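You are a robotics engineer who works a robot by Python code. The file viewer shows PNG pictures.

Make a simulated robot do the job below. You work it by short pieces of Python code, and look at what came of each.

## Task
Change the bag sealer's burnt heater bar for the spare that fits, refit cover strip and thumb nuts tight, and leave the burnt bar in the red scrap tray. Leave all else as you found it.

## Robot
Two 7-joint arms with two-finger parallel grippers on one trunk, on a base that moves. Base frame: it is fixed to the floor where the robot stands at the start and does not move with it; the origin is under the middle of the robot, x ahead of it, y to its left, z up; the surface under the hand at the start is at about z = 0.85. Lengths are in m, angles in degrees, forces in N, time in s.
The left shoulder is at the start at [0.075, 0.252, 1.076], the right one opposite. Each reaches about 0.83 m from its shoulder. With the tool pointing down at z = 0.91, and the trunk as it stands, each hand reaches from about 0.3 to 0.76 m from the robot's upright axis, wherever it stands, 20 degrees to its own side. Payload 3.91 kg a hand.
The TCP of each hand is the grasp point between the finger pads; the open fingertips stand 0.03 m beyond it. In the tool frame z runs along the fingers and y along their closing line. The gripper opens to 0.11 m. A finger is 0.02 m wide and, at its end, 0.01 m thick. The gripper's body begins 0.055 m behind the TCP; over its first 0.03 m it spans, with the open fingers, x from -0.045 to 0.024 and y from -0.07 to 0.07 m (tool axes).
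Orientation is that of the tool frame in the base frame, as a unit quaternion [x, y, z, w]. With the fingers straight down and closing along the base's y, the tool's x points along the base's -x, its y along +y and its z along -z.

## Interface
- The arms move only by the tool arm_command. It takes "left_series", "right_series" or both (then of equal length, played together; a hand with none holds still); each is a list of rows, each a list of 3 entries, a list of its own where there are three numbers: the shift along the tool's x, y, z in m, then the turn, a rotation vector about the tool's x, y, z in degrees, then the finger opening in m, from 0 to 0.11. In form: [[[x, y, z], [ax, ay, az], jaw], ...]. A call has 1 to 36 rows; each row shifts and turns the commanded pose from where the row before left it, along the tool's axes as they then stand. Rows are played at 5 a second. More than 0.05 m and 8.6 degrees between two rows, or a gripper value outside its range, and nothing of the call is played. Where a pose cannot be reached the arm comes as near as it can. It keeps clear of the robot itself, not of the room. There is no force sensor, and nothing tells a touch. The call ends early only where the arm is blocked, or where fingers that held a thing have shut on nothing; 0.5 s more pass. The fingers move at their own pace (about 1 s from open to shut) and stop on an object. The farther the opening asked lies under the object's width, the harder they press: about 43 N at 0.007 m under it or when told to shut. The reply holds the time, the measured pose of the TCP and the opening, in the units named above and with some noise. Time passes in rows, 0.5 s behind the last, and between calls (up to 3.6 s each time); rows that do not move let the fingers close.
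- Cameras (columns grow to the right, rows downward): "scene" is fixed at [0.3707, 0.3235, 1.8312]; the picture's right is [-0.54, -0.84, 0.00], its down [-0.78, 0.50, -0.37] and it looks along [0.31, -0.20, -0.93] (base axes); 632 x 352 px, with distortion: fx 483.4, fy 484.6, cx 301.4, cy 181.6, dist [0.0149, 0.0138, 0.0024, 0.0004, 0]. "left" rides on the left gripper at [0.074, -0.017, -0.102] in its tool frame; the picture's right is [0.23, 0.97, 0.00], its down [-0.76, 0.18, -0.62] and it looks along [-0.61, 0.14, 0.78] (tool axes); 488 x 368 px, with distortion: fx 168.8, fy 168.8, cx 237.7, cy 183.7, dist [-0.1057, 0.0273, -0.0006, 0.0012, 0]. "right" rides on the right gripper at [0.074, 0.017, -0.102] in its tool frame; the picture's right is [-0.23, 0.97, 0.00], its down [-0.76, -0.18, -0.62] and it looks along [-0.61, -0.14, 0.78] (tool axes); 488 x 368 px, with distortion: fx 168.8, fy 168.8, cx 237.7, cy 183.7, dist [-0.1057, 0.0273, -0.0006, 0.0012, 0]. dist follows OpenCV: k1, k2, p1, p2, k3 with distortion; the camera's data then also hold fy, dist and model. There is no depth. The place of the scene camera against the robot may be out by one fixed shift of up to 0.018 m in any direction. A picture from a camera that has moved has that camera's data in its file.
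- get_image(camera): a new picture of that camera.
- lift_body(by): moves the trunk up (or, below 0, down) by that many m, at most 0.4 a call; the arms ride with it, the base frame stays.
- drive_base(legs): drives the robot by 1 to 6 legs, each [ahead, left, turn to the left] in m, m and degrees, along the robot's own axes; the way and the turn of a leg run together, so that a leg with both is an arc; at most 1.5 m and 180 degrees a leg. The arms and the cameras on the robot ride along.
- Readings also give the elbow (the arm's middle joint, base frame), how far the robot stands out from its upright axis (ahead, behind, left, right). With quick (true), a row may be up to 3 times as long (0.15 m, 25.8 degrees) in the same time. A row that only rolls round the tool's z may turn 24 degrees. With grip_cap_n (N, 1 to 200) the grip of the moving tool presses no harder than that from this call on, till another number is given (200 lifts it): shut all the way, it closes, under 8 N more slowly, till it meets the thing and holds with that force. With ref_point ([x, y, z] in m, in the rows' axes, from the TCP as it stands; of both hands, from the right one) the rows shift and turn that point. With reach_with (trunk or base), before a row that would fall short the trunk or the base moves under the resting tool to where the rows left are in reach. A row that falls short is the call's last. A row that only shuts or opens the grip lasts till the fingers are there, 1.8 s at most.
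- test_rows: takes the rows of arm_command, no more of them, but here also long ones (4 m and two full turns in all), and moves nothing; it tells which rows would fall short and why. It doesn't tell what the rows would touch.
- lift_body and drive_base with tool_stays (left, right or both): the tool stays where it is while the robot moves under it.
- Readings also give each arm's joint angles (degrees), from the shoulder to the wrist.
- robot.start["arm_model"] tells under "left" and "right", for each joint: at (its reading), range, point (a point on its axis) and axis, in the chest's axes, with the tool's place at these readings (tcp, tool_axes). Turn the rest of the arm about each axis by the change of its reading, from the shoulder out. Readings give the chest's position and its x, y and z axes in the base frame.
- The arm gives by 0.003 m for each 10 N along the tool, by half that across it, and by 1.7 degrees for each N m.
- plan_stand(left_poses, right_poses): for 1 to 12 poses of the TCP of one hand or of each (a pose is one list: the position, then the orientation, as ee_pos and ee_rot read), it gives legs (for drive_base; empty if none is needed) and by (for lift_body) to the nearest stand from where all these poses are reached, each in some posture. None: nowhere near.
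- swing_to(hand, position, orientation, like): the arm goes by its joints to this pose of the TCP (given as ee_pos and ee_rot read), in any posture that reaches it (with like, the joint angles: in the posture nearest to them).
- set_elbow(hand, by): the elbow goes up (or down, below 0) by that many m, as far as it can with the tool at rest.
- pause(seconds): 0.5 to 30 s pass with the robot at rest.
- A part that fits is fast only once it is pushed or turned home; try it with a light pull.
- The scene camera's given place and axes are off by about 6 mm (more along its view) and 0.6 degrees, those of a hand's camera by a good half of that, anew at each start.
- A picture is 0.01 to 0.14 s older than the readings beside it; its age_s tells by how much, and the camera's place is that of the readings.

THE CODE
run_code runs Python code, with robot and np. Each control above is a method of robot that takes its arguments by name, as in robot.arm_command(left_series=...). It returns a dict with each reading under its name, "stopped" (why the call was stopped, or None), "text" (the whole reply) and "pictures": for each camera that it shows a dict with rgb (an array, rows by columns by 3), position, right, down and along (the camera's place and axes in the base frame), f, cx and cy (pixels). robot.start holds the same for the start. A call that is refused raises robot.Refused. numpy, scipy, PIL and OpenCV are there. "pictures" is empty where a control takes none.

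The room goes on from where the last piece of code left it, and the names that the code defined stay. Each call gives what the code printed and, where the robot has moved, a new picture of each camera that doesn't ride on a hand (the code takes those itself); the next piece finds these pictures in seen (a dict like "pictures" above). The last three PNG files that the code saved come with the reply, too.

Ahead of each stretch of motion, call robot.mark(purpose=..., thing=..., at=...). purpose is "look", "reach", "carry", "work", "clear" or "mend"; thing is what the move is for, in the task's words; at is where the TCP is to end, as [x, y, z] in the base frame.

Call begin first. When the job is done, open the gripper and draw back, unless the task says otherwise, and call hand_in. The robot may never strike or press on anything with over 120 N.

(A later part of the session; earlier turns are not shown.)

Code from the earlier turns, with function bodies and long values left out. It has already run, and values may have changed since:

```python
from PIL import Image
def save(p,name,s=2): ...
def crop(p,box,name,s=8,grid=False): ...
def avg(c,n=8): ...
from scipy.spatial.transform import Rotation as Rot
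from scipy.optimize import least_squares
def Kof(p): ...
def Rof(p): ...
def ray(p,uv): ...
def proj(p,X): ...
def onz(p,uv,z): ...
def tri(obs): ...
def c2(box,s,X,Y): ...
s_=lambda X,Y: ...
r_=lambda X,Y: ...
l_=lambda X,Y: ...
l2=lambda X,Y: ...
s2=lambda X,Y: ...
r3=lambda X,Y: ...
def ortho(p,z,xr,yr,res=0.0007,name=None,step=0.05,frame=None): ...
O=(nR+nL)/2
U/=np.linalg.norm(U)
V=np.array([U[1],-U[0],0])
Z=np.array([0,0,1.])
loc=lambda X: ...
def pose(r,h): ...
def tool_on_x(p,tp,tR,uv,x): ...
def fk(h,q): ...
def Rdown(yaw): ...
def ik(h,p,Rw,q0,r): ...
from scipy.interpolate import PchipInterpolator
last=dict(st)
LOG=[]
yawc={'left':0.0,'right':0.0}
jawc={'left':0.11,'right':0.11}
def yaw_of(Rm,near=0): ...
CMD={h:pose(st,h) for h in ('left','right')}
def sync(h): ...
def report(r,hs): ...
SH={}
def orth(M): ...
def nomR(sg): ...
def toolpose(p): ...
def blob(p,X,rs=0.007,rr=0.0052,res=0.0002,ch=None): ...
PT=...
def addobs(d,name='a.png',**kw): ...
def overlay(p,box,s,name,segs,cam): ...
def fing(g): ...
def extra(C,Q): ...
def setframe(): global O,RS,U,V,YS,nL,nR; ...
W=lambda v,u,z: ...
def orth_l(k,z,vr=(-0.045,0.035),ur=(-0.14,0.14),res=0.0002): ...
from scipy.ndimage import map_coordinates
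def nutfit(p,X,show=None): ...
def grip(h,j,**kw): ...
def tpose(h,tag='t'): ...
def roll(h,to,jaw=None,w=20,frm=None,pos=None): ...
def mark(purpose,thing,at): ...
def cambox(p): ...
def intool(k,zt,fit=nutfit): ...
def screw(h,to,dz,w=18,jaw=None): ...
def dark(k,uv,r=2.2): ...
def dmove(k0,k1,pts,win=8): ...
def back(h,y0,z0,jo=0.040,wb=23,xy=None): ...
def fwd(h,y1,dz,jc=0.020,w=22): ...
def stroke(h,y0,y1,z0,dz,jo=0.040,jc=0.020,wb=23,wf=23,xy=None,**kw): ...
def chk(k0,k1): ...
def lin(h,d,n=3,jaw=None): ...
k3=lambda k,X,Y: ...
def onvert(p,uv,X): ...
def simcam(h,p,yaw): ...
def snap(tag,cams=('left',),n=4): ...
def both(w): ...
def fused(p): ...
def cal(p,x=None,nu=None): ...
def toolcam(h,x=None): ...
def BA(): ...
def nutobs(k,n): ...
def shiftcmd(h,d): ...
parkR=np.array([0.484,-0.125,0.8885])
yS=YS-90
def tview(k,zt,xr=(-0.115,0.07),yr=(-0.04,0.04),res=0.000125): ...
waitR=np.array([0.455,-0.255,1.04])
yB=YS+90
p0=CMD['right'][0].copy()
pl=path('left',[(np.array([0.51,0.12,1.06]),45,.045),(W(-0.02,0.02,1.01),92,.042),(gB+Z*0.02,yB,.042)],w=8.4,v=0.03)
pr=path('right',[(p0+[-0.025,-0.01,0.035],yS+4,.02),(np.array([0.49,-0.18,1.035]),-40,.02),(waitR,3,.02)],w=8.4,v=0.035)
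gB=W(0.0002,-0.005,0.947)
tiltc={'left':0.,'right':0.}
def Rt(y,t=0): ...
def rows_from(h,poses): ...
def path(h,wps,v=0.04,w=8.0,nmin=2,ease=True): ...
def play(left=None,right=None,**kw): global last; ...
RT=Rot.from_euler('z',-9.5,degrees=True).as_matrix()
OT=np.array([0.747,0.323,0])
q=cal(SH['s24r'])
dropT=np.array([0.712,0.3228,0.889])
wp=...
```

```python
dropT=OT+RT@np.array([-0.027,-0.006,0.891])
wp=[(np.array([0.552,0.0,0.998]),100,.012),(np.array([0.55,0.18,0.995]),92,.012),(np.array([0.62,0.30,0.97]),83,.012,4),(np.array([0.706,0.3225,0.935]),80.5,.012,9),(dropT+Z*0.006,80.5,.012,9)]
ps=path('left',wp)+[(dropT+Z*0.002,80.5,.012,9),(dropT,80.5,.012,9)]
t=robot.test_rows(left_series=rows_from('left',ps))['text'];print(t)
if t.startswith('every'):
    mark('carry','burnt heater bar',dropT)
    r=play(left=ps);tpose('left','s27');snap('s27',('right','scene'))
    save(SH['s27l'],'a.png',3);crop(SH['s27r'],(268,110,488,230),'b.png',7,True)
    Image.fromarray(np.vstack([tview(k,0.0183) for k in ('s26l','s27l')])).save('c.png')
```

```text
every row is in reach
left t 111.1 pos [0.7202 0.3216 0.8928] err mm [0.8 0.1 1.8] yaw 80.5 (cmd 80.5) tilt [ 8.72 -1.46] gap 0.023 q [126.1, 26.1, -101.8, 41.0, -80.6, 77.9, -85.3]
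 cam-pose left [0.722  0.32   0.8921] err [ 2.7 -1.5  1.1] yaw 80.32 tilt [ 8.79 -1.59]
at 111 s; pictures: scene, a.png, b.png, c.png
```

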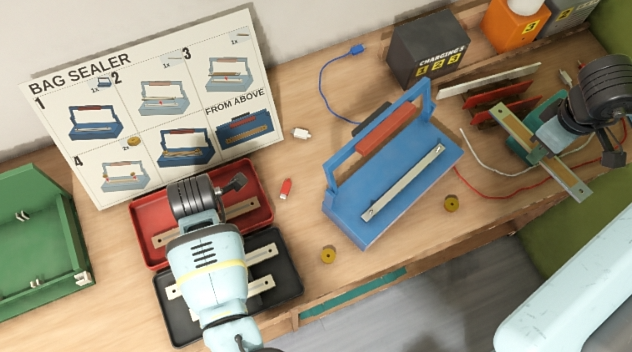

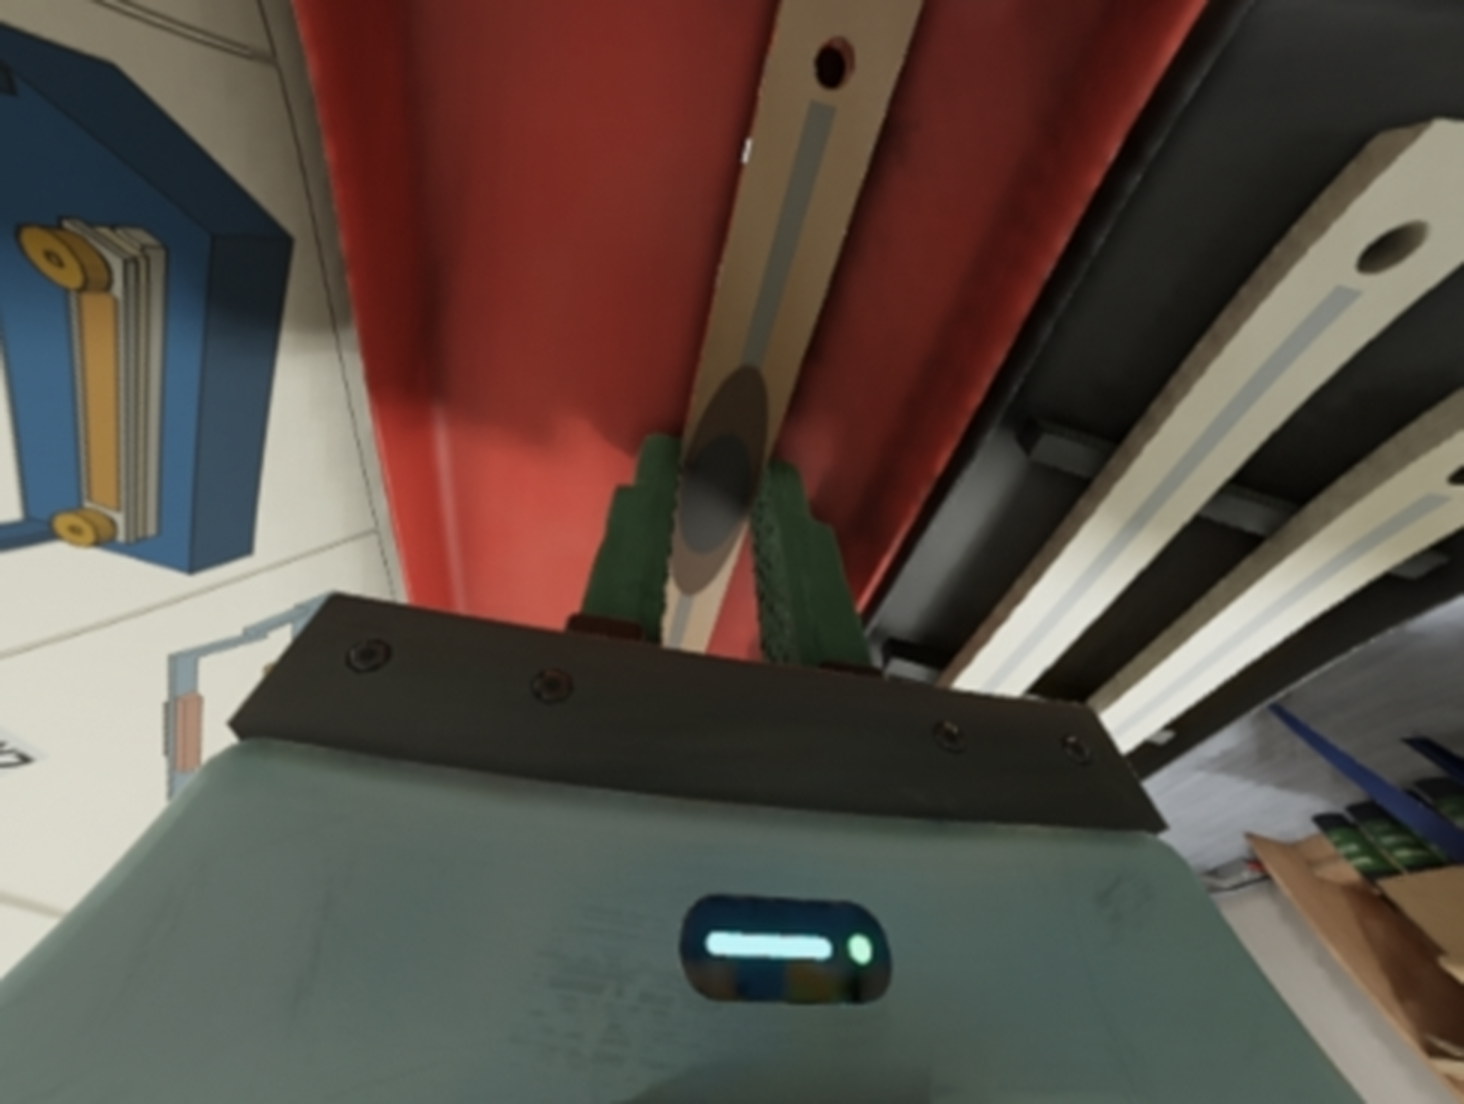

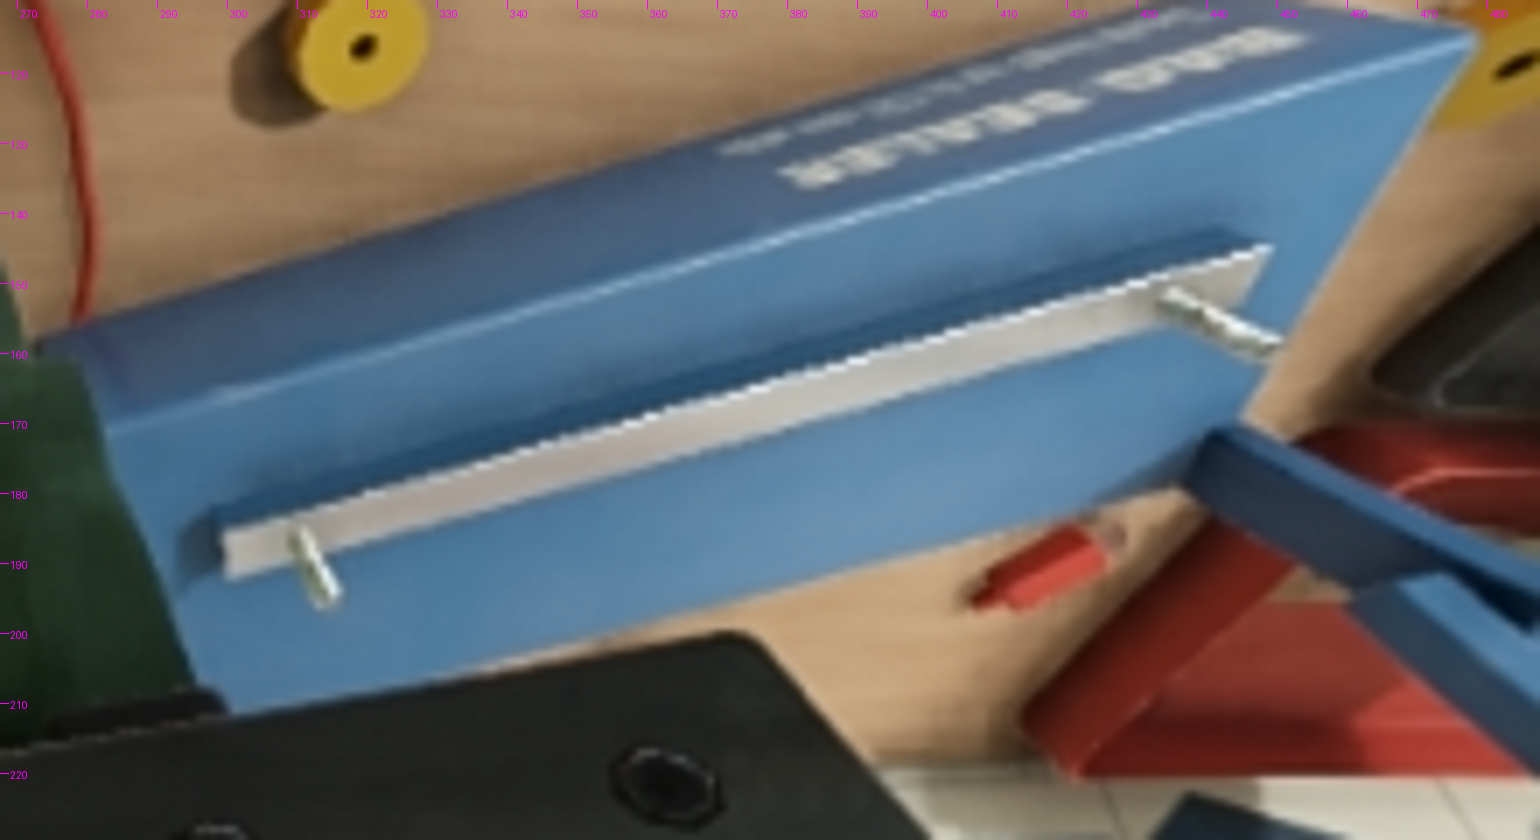

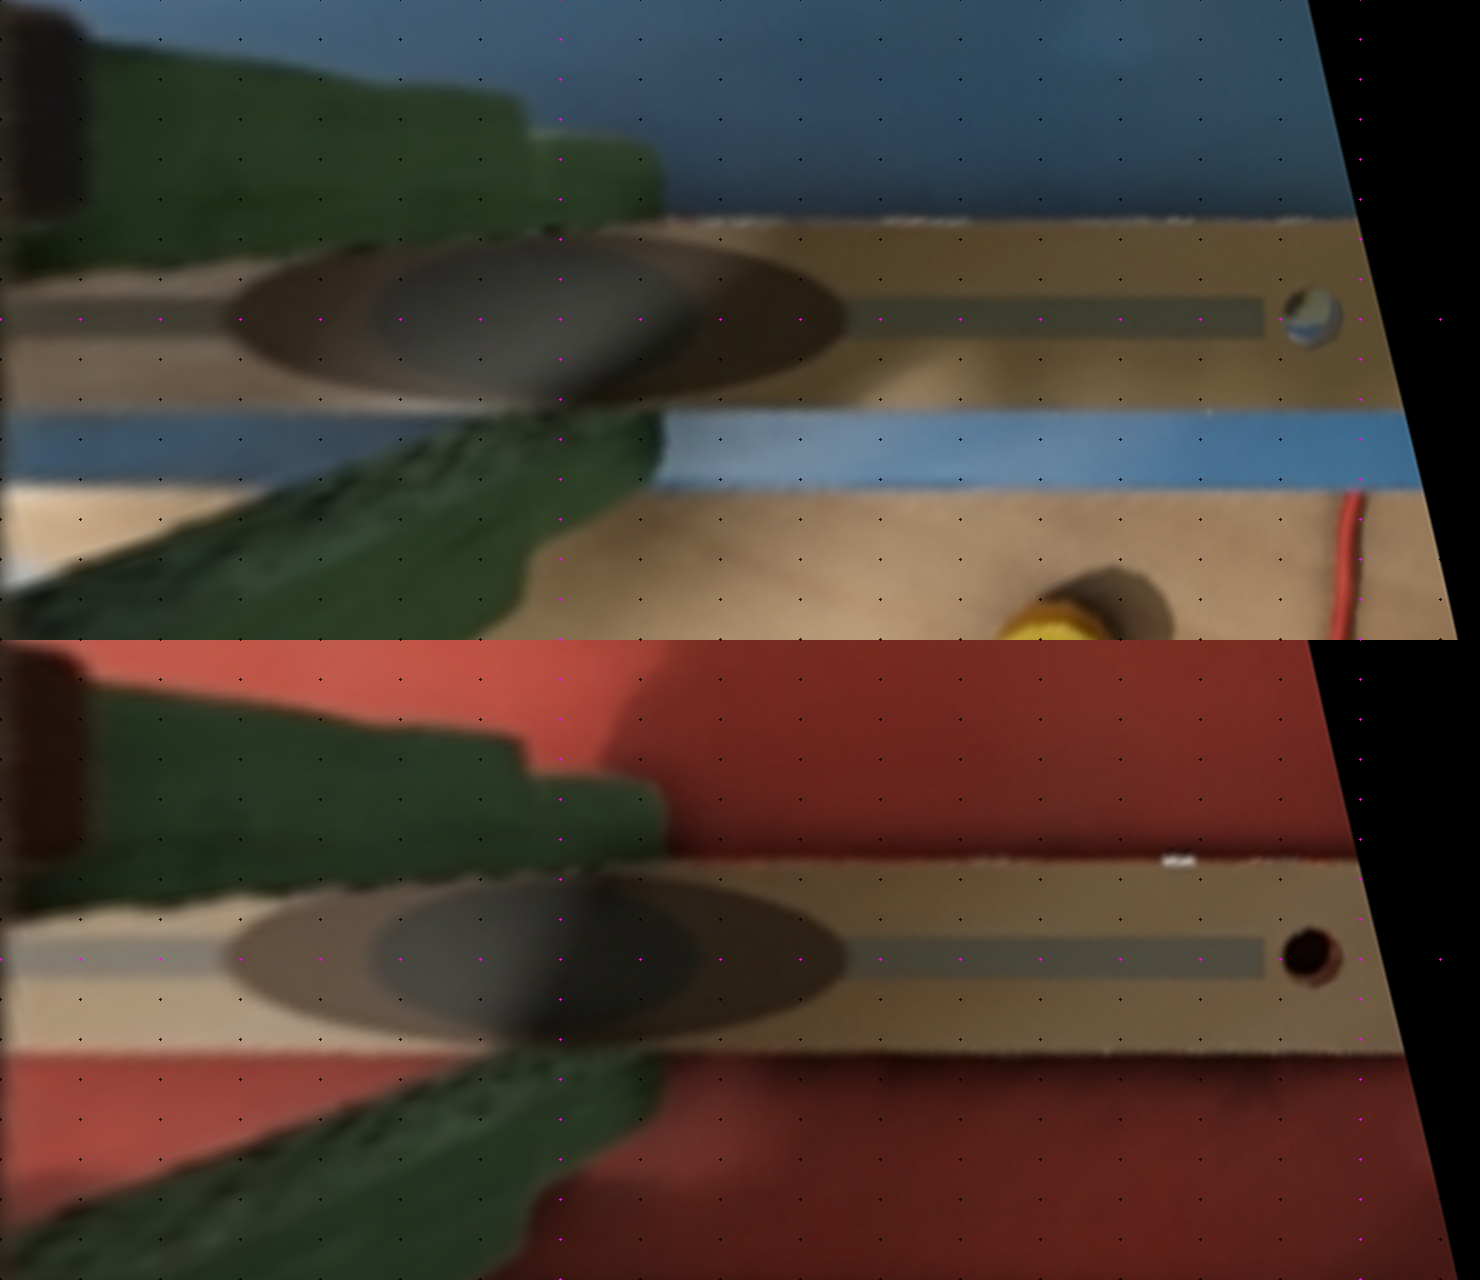

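```python
dS=RT@np.array([0,1.,0]);gP=PT['lR']+0.094*dS+Z*0.0183;print(gP)
mark('clear','burnt heater bar',dropT+Z*0.035)
r=play(left=[(dropT,80.5,0.036,9)])
mark('reach','long spare heater bar',gP)
r=play(left=path('left',[(dropT+[-0.007,0.001,0.034],80.5,.036,9),(np.array([0.665,0.332,0.938]),80.5,.04,4),(gP+Z*0.018,80.5,.04)],v=0.025))
tpose('left','s28');snap('s28',('scene',))
save(SH['s28l'],'a.png',3);Image.fromarray(tview('s28l',0.0363)).save('b.png')
```

```text
[0.6173 0.3399 0.8972]
left t 111.7 pos [0.7202 0.3217 0.8929] err mm [0.8 0.2 1.9] yaw 80.5 (cmd 80.5) tilt [ 8.72 -1.46] gap 0.0358 q [126.0, 26.1, -101.8, 41.0, -80.6, 77.9, -85.4]
left t 113.8 pos [0.6169 0.338  0.9167] err mm [-0.4 -1.9  1.5] yaw 80.5 (cmd 80.5) tilt [0.41 0.05] gap 0.0398 q [133.6, 43.4, -105.1, 73.5, -79.8, 85.8, -70.9]
 cam-pose left [0.6195 0.3394 0.9175] err [ 2.2 -0.5  2.3] yaw 80.47 tilt [0.4  0.05]
at 114 s; pictures: scene, a.png, b.png
```

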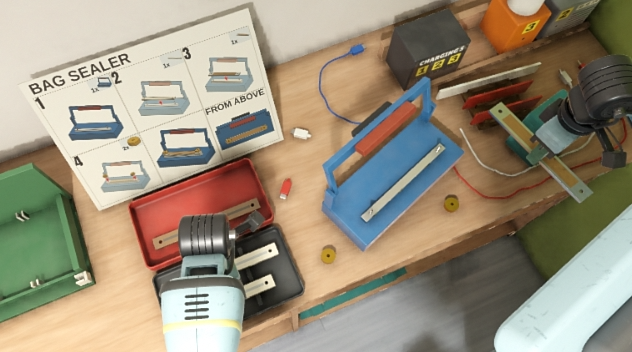

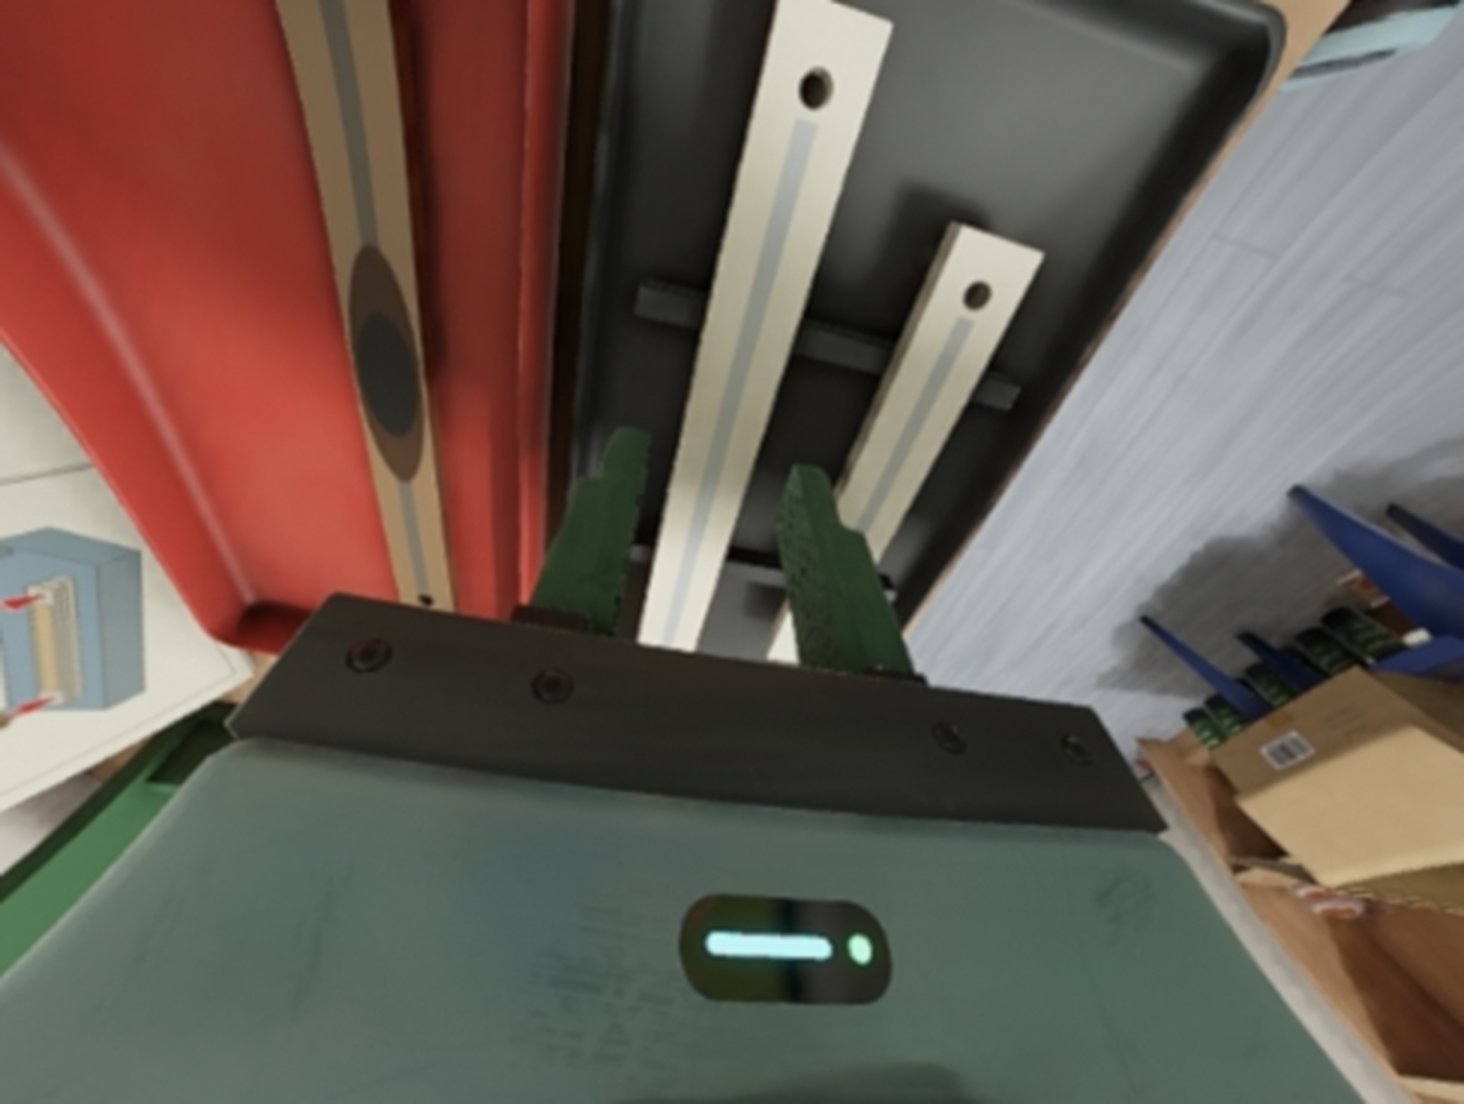

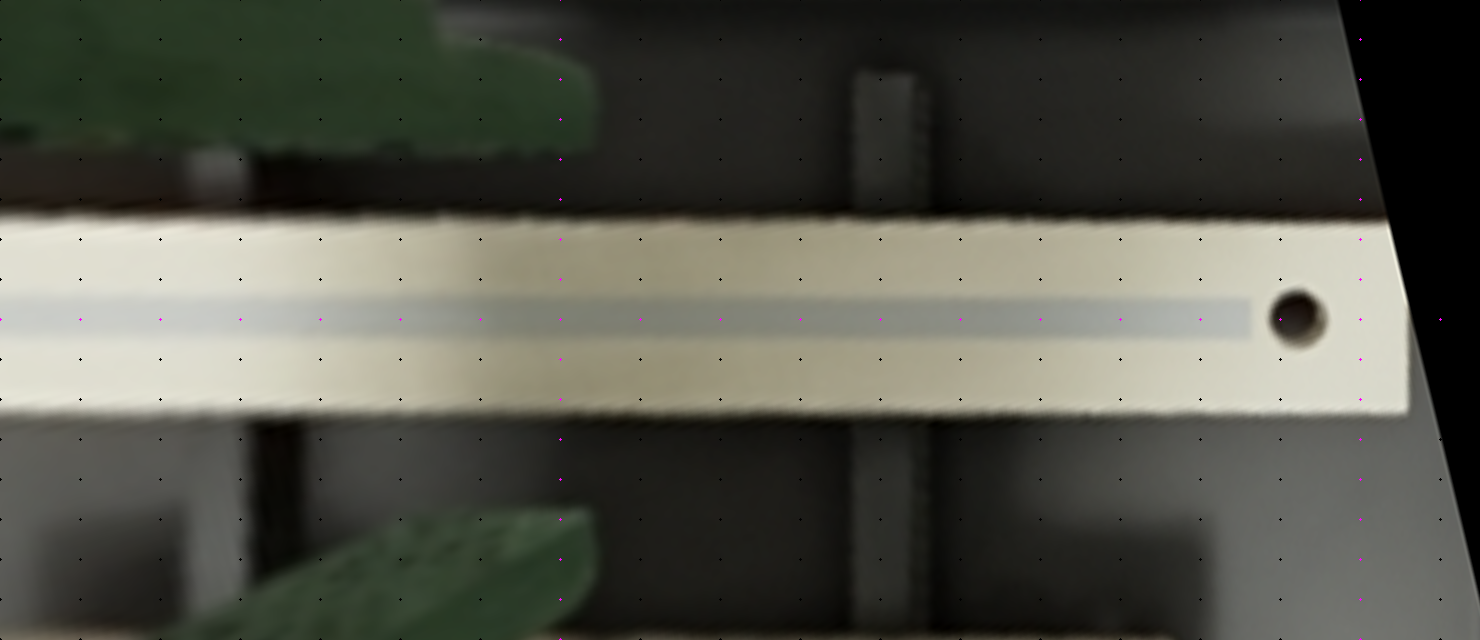

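```python
shiftcmd('left',[0,-0.0014,0.0017])
r=play(left=path('left',[(gP,80.5,0.038)],v=0.015)+[(gP,80.5,0.012)])
tpose('left','s29')
if 0.021<r['left_finger_gap']<0.025:
    hB=W(0.0,-0.006,0.979)
    mark('carry','long spare heater bar',W(0,-0.006,0.9475))
    r=play(left=path('left',[(gP+Z*0.035,80.5,.012),(np.array([0.575,0.30,0.975]),85,.012),(np.array([0.545,0.18,0.995]),94,.012),(np.array([0.552,0.0,0.998]),yB,.012),(hB,yB,.012)]))
    tpose('left','s30');snap('s30',('right','scene'))
    Image.fromarray(np.vstack([tview(k,0.0183) for k in ('s26l','s30l')])).save('a.png')
    Image.fromarray(np.vstack([overlay(SH[k],(280,130,488,220),7,None,[],None) for k in ('s26r','s30r')])).save('b.png')
    Image.fromarray(np.hstack([overlay(SH[k],(250,0,305,50),10,None,[],None) for k in ('s25l','s26l','s30l')])).save('c.png')
```

```text
left t 115.3 pos [0.6172 0.3418 0.8978] err mm [-0.1  1.9  0.6] yaw 80.5 (cmd 80.5) tilt [ 0.32 -0.03] gap 0.0231 q [131.7, 43.6, -105.4, 73.6, -80.7, 84.0, -71.0]
 cam-pose left [0.6191 0.3418 0.8974] err [1.8 1.9 0.1] yaw 80.52 tilt [0.33 0.01]
left t 118.5 pos [ 0.5677 -0.0581  0.9776] err mm [-0.6 -0.5 -1.4] yaw 100.1 (cmd 100.2) tilt [-0.1   0.23] gap 0.023 q [138.0, -4.8, -100.8, 57.6, -69.8, 89.2, -19.3]
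 cam-pose left [ 0.5691 -0.0576  0.9769] err [ 0.8  0.  -2.1] yaw 100.05 tilt [-0.    0.24]
at 119 s; pictures: scene, a.png, b.png, c.png
```

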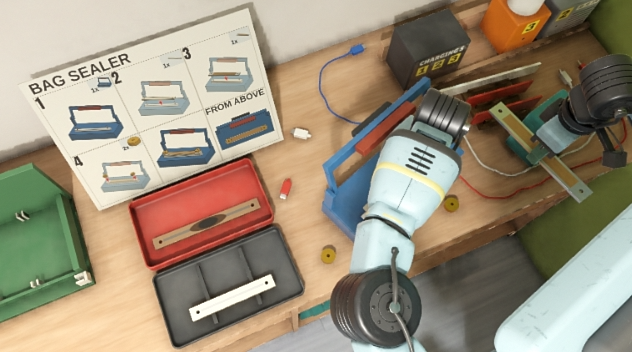

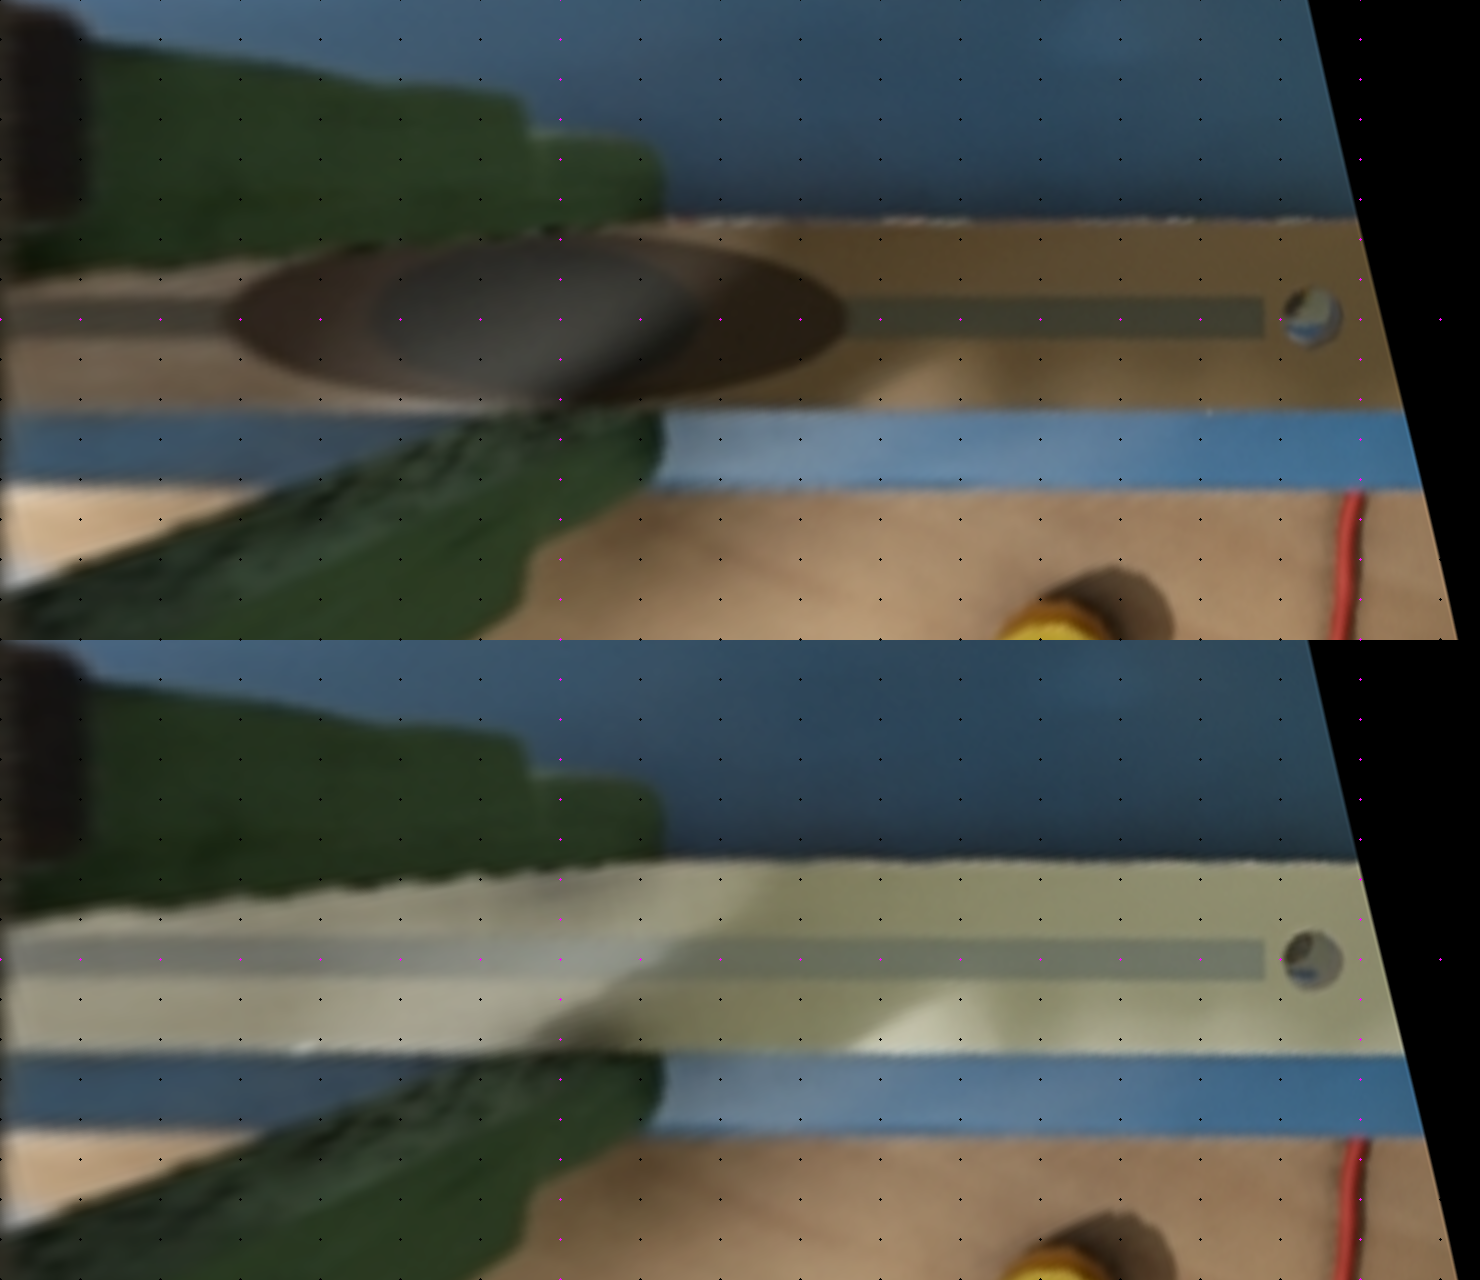

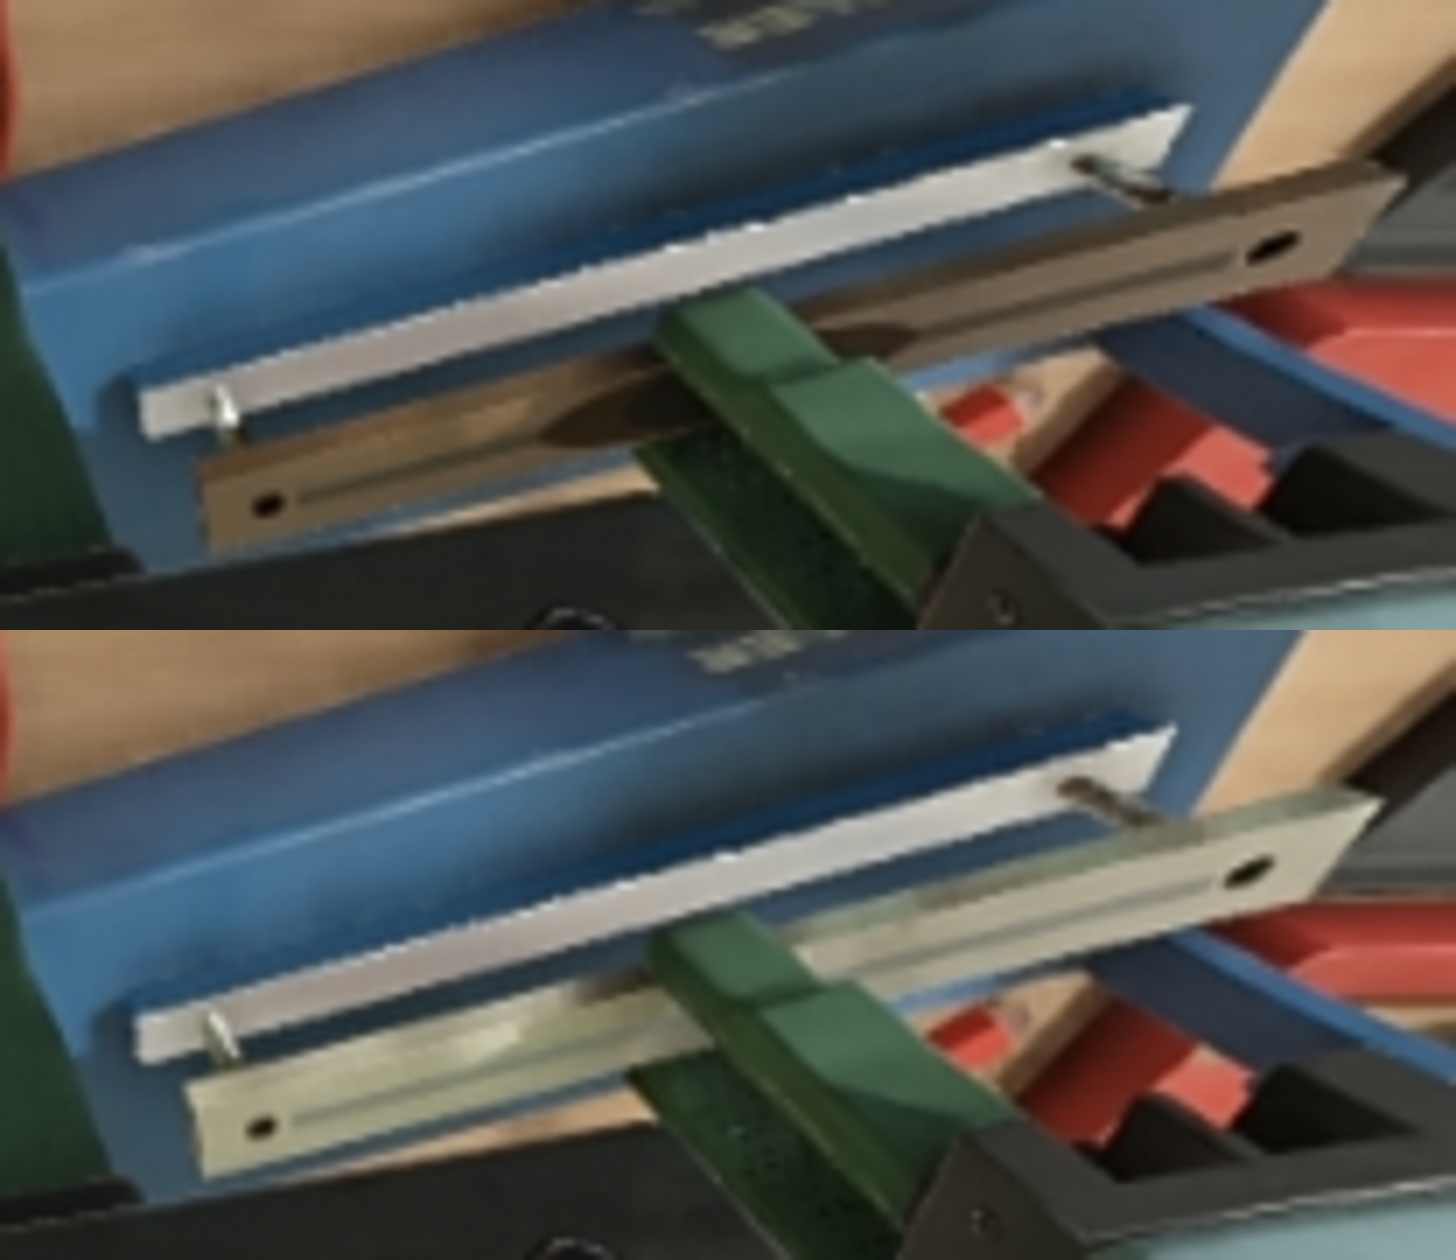

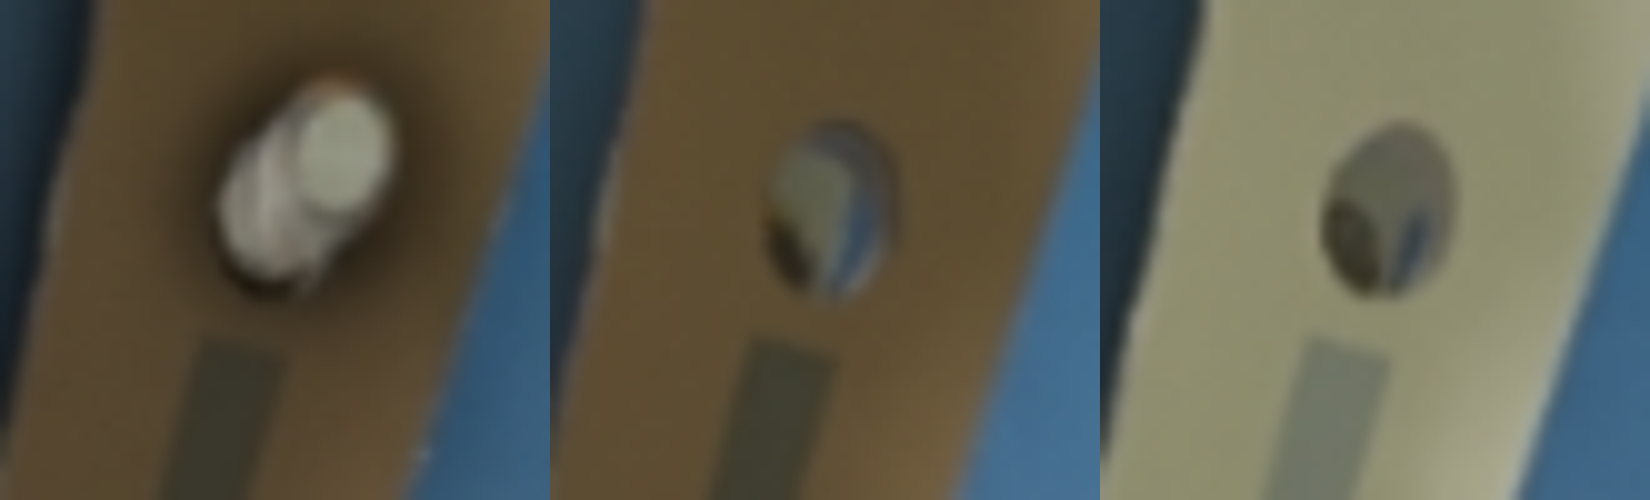

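```python
def sample(q,pts):
    uv=proj(q,pts.reshape(-1,3));return np.stack([map_coordinates(q['rgb'][...,c].astype(float),[uv[:,1],uv[:,0]],order=3,mode='nearest') for c in range(3)],-1).reshape(pts.shape)
def edge(k,v0,z,us,half=0.003):
    q=cal(SH[k]);vs=v0+np.arange(-half,half,0.00005)
    pts=O+vs[None,:,None]*V+us[:,None,None]*U+z*Z
    g=np.linalg.norm(np.gradient(sample(q,pts),axis=1),axis=2);w=np.clip(g-0.5*g.max(1,keepdims=True),0,None);e=(w*vs).sum(1)/w.sum(1)
    s=least_squares(lambda x:(x[0]+x[1]*us-e)*1000,[v0,0],loss='cauchy',f_scale=0.15);return np.array([s.x[0]-0.1*s.x[1],s.x[0]+0.1*s.x[1]])*1000
def circ(k,X,r0,half=0.0012,th=np.arange(0,360,6.)):
    q=cal(SH[k]);th=np.radians(th);rs=r0+np.arange(-half,half,0.00004);c=np.array(X,float)
    for it in range(4):
        pts=c+rs[None,:,None]*(np.cos(th)[:,None,None]*V+np.sin(th)[:,None,None]*U)
        g=np.linalg.norm(np.gradient(sample(q,pts),axis=1),axis=2);e=rs[g.argmax(1)];A=np.c_[np.ones_like(th),np.cos(th),np.sin(th)]
        s=least_squares(lambda x:(A@x-e)*1000,[r0,0,0],loss='cauchy',f_scale=0.15).x;c=c+s[1]*V+s[2]*U
    return (loc(c)*1000).round(2),round(s[0]*1000,2)
ua=np.linspace(-0.1,0.05,60);uf=np.r_[np.linspace(-0.1,-0.02,40)]
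for k in ('s24l','s25l','s26l','s30l'):
    tp=fused(SH[k])[0];zb=0.9293 if k=='s24l' else tp[2]-0.0183
    us=np.r_[np.linspace(-0.09,-0.045,25),np.linspace(0.04,0.06,15)]
    print(k,loc(tp),'back',edge(k,0.06,0.907,ua),'front',edge(k,-0.04,0.907,uf),'stripe',(edge(k,0.0026,zb,us,0.002)+edge(k,-0.0026,zb,us,0.002))/2)
for k in ('s26l','s30l'): print(k,circ(k,W(0,-0.1,fused(SH[k])[0][2]-0.0183),0.0037))
for k in ('s24l','s25l'): print(k,'stud tip',circ(k,W(0,-0.1,0.946),0.0022,0.0008))
for k,uv in (('s26l',(785-550,262)),('s30l',(1348-1100,252))): print(k,loc(onz(cal(SH[k]),c2((250,0),10,*uv),0.946))*1000)
for k in ('s24l','s25l','s26l','s30l'):
    c=nutfit(cal(SH[k]),np.r_[parkR[:2],0.8706]);print(k,loc(np.r_[c[0],0])*1000,c[1:])
```

```text
s24l [-0.0001 -0.0041  0.9656] back [60.2586 59.1696] front [-39.2086 -38.6965] stripe [-0.0211  0.2715]
s25l [-0.0002 -0.0053  0.9478] back [59.667  61.0755] front [-38.9268 -38.6292] stripe [-0.161   0.1395]
s26l [-0.0004 -0.0059  0.9777] back [59.5217 60.0762] front [-38.8171 -38.7234] stripe [-0.385  -0.0137]
s30l [ 0.     -0.0062  0.9778] back [59.5539 59.4813] front [-39.5333 -38.5141] stripe [-0.2039  0.8532]
s26l (array([ -0.37, -99.9 , 959.41]), np.float64(3.74))
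s30l (array([  -0.25, -100.16,  959.53]), np.float64(3.68))
s24l stud tip (array([  0.26, -99.7 , 946.  ]), np.float64(2.06))
s25l stud tip (array([  0.19, -99.15, 946.  ]), np.float64(2.03))
s26l [ -0.2734 -99.2356 946.    ]
s30l [  -0.4073 -100.1362  946.    ]
s24l [-94.5643 -58.206    0.    ] (np.float64(0.014709968274601073), np.float64(11.813465982897908), np.float64(0.14938115890922146))
s25l [-94.1818 -57.7376   0.    ] (np.float64(0.0146067444837484), np.float64(9.450302354461378), np.float64(0.13776708872467666))
s26l [-94.0065 -57.7958   0.    ] (np.float64(0.014537227753920301), np.float64(10.977777828488609), np.float64(0.11977016816696477))
s30l [-94.6867 -58.0727   0.    ] (np.float64(0.014600839046722429), np.float64(9.91127729750621), np.float64(0.0966397265340299))
at 119 s; pictures: none, as the robot has not moved
```

```python
p0=CMD['left'][0].copy()+U*0.0004
r=play(left=[(p0-Z*d,yB,.012) for d in (0.003,0.006,0.008,0.010)])
tpose('left','s31');snap('s31',('right',))
Image.fromarray(np.vstack([tview(k,0.0183) for k in ('s30l','s31l')])).save('a.png')
Image.fromarray(np.vstack([overlay(SH[k],(280,130,488,220),7,None,[],None) for k in ('s31r',)])).save('b.png')
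for k in ('s30l','s31l'):
    tp=fused(SH[k])[0];zb=tp[2]-0.0183
    print(k,loc(tp),'back',edge(k,0.06,0.907,ua),'front',edge(k,-0.04,0.907,uf),'stripe',(edge(k,0.0026,zb,us,0.002)+edge(k,-0.0026,zb,us,0.002))/2,circ(k,W(0,-0.1,zb),0.0037))
```

```text
left t 119.6 pos [ 0.5675 -0.0574  0.9694] err mm [-0.7 -0.2  0.4] yaw 100.1 (cmd 100.2) tilt [-0.01  0.16] gap 0.023 q [137.3, -4.4, -101.1, 58.5, -70.3, 88.3, -19.0]
 cam-pose left [ 0.5688 -0.0558  0.9679] err [ 0.6  1.5 -1.1] yaw 100.02 tilt [0.07 0.24]
s30l [ 0.     -0.0062  0.9778] back [59.5539 59.4813] front [-39.5333 -38.5141] stripe [-0.2039  0.8532] (array([  -0.25, -100.16,  959.53]), np.float64(3.68))
s31l [ 0.     -0.0052  0.9688] back [59.776  60.1498] front [-39.5785 -38.8864] stripe [-0.2302  0.8692] (array([ -0.25, -99.15, 950.45]), np.float64(3.67))
at 120 s; pictures: scene, a.png, b.png
```

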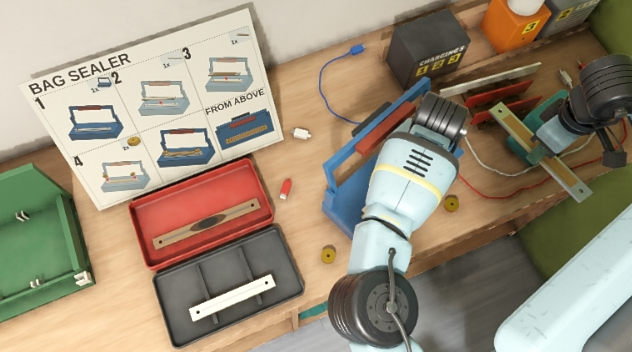

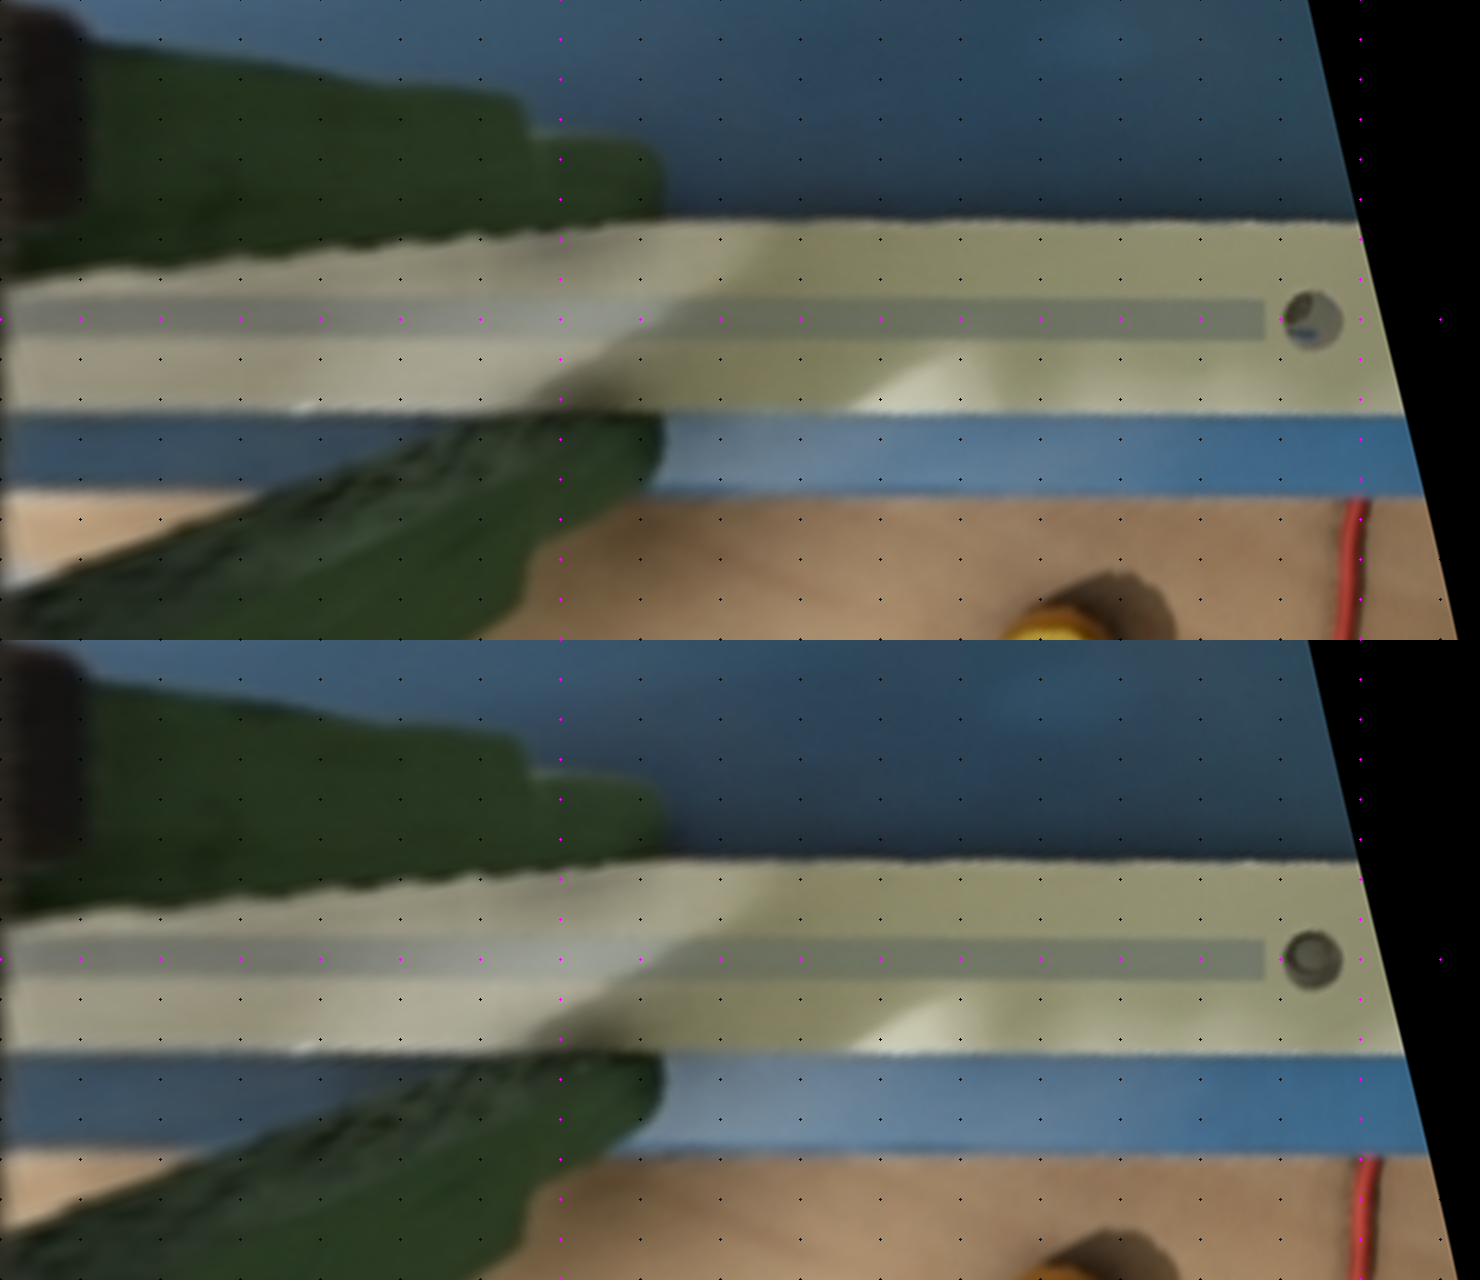

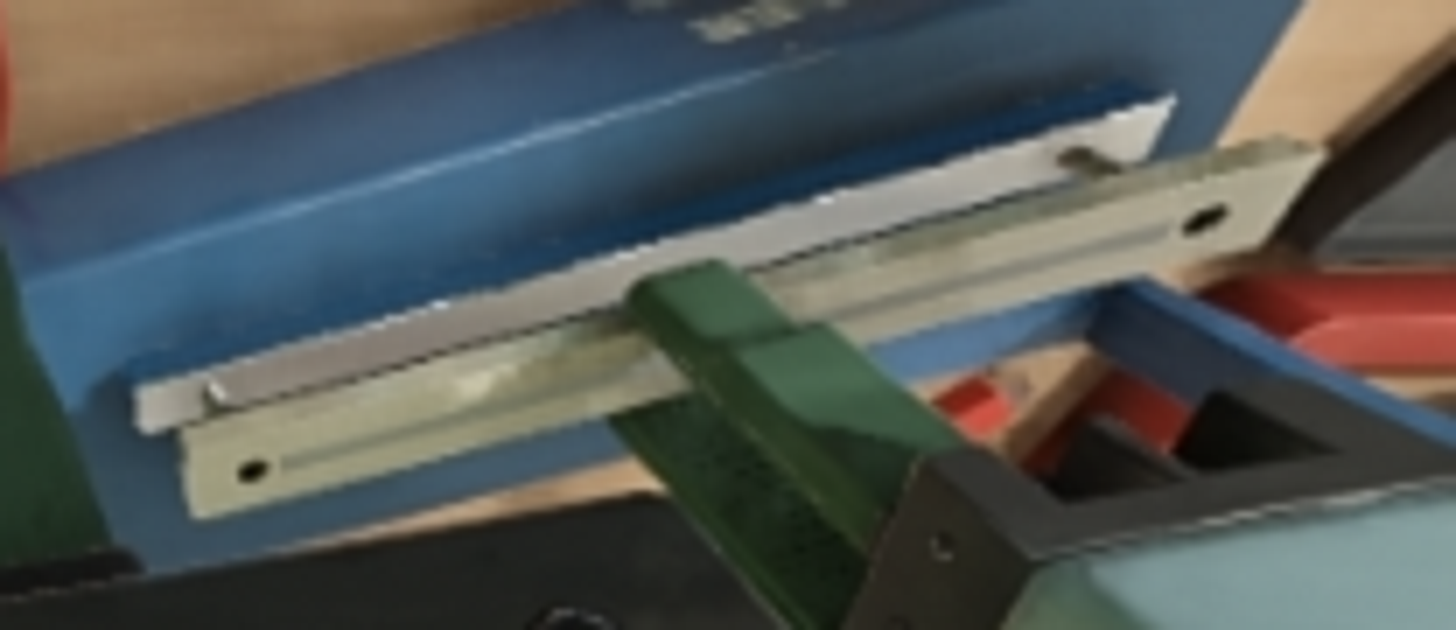

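```python
p1=CMD['left'][0].copy()-U*0.0004;p1[2]=0.9458
r=play(left=path('left',[(p1,yB,.012)],v=0.006))
tpose('left','s32');snap('s32',('right',))
Image.fromarray(np.vstack([tview(k,0.0183) for k in ('s25l','s32l')])).save('a.png')
Image.fromarray(np.vstack([overlay(SH[k],(280,130,488,220),7,None,[],None) for k in ('s25r','s32r',)])).save('b.png')
Image.fromarray(np.vstack([tview(k,0.0168) for k in ('s23r','s32r')])).save('c.png')
```

```text
left t 120.9 pos [ 0.5675 -0.0559  0.949 ] err mm [-0.8  1.7  3.2] yaw 100.1 (cmd 100.2) tilt [0.31 0.19] gap 0.023 q [135.6, -4.0, -102.0, 59.9, -71.6, 86.3, -18.1]
 cam-pose left [ 0.5676 -0.0543  0.9486] err [-0.7  3.3  2.8] yaw 100.13 tilt [0.24 0.29]
at 121 s; pictures: scene, a.png, b.png, c.png
```

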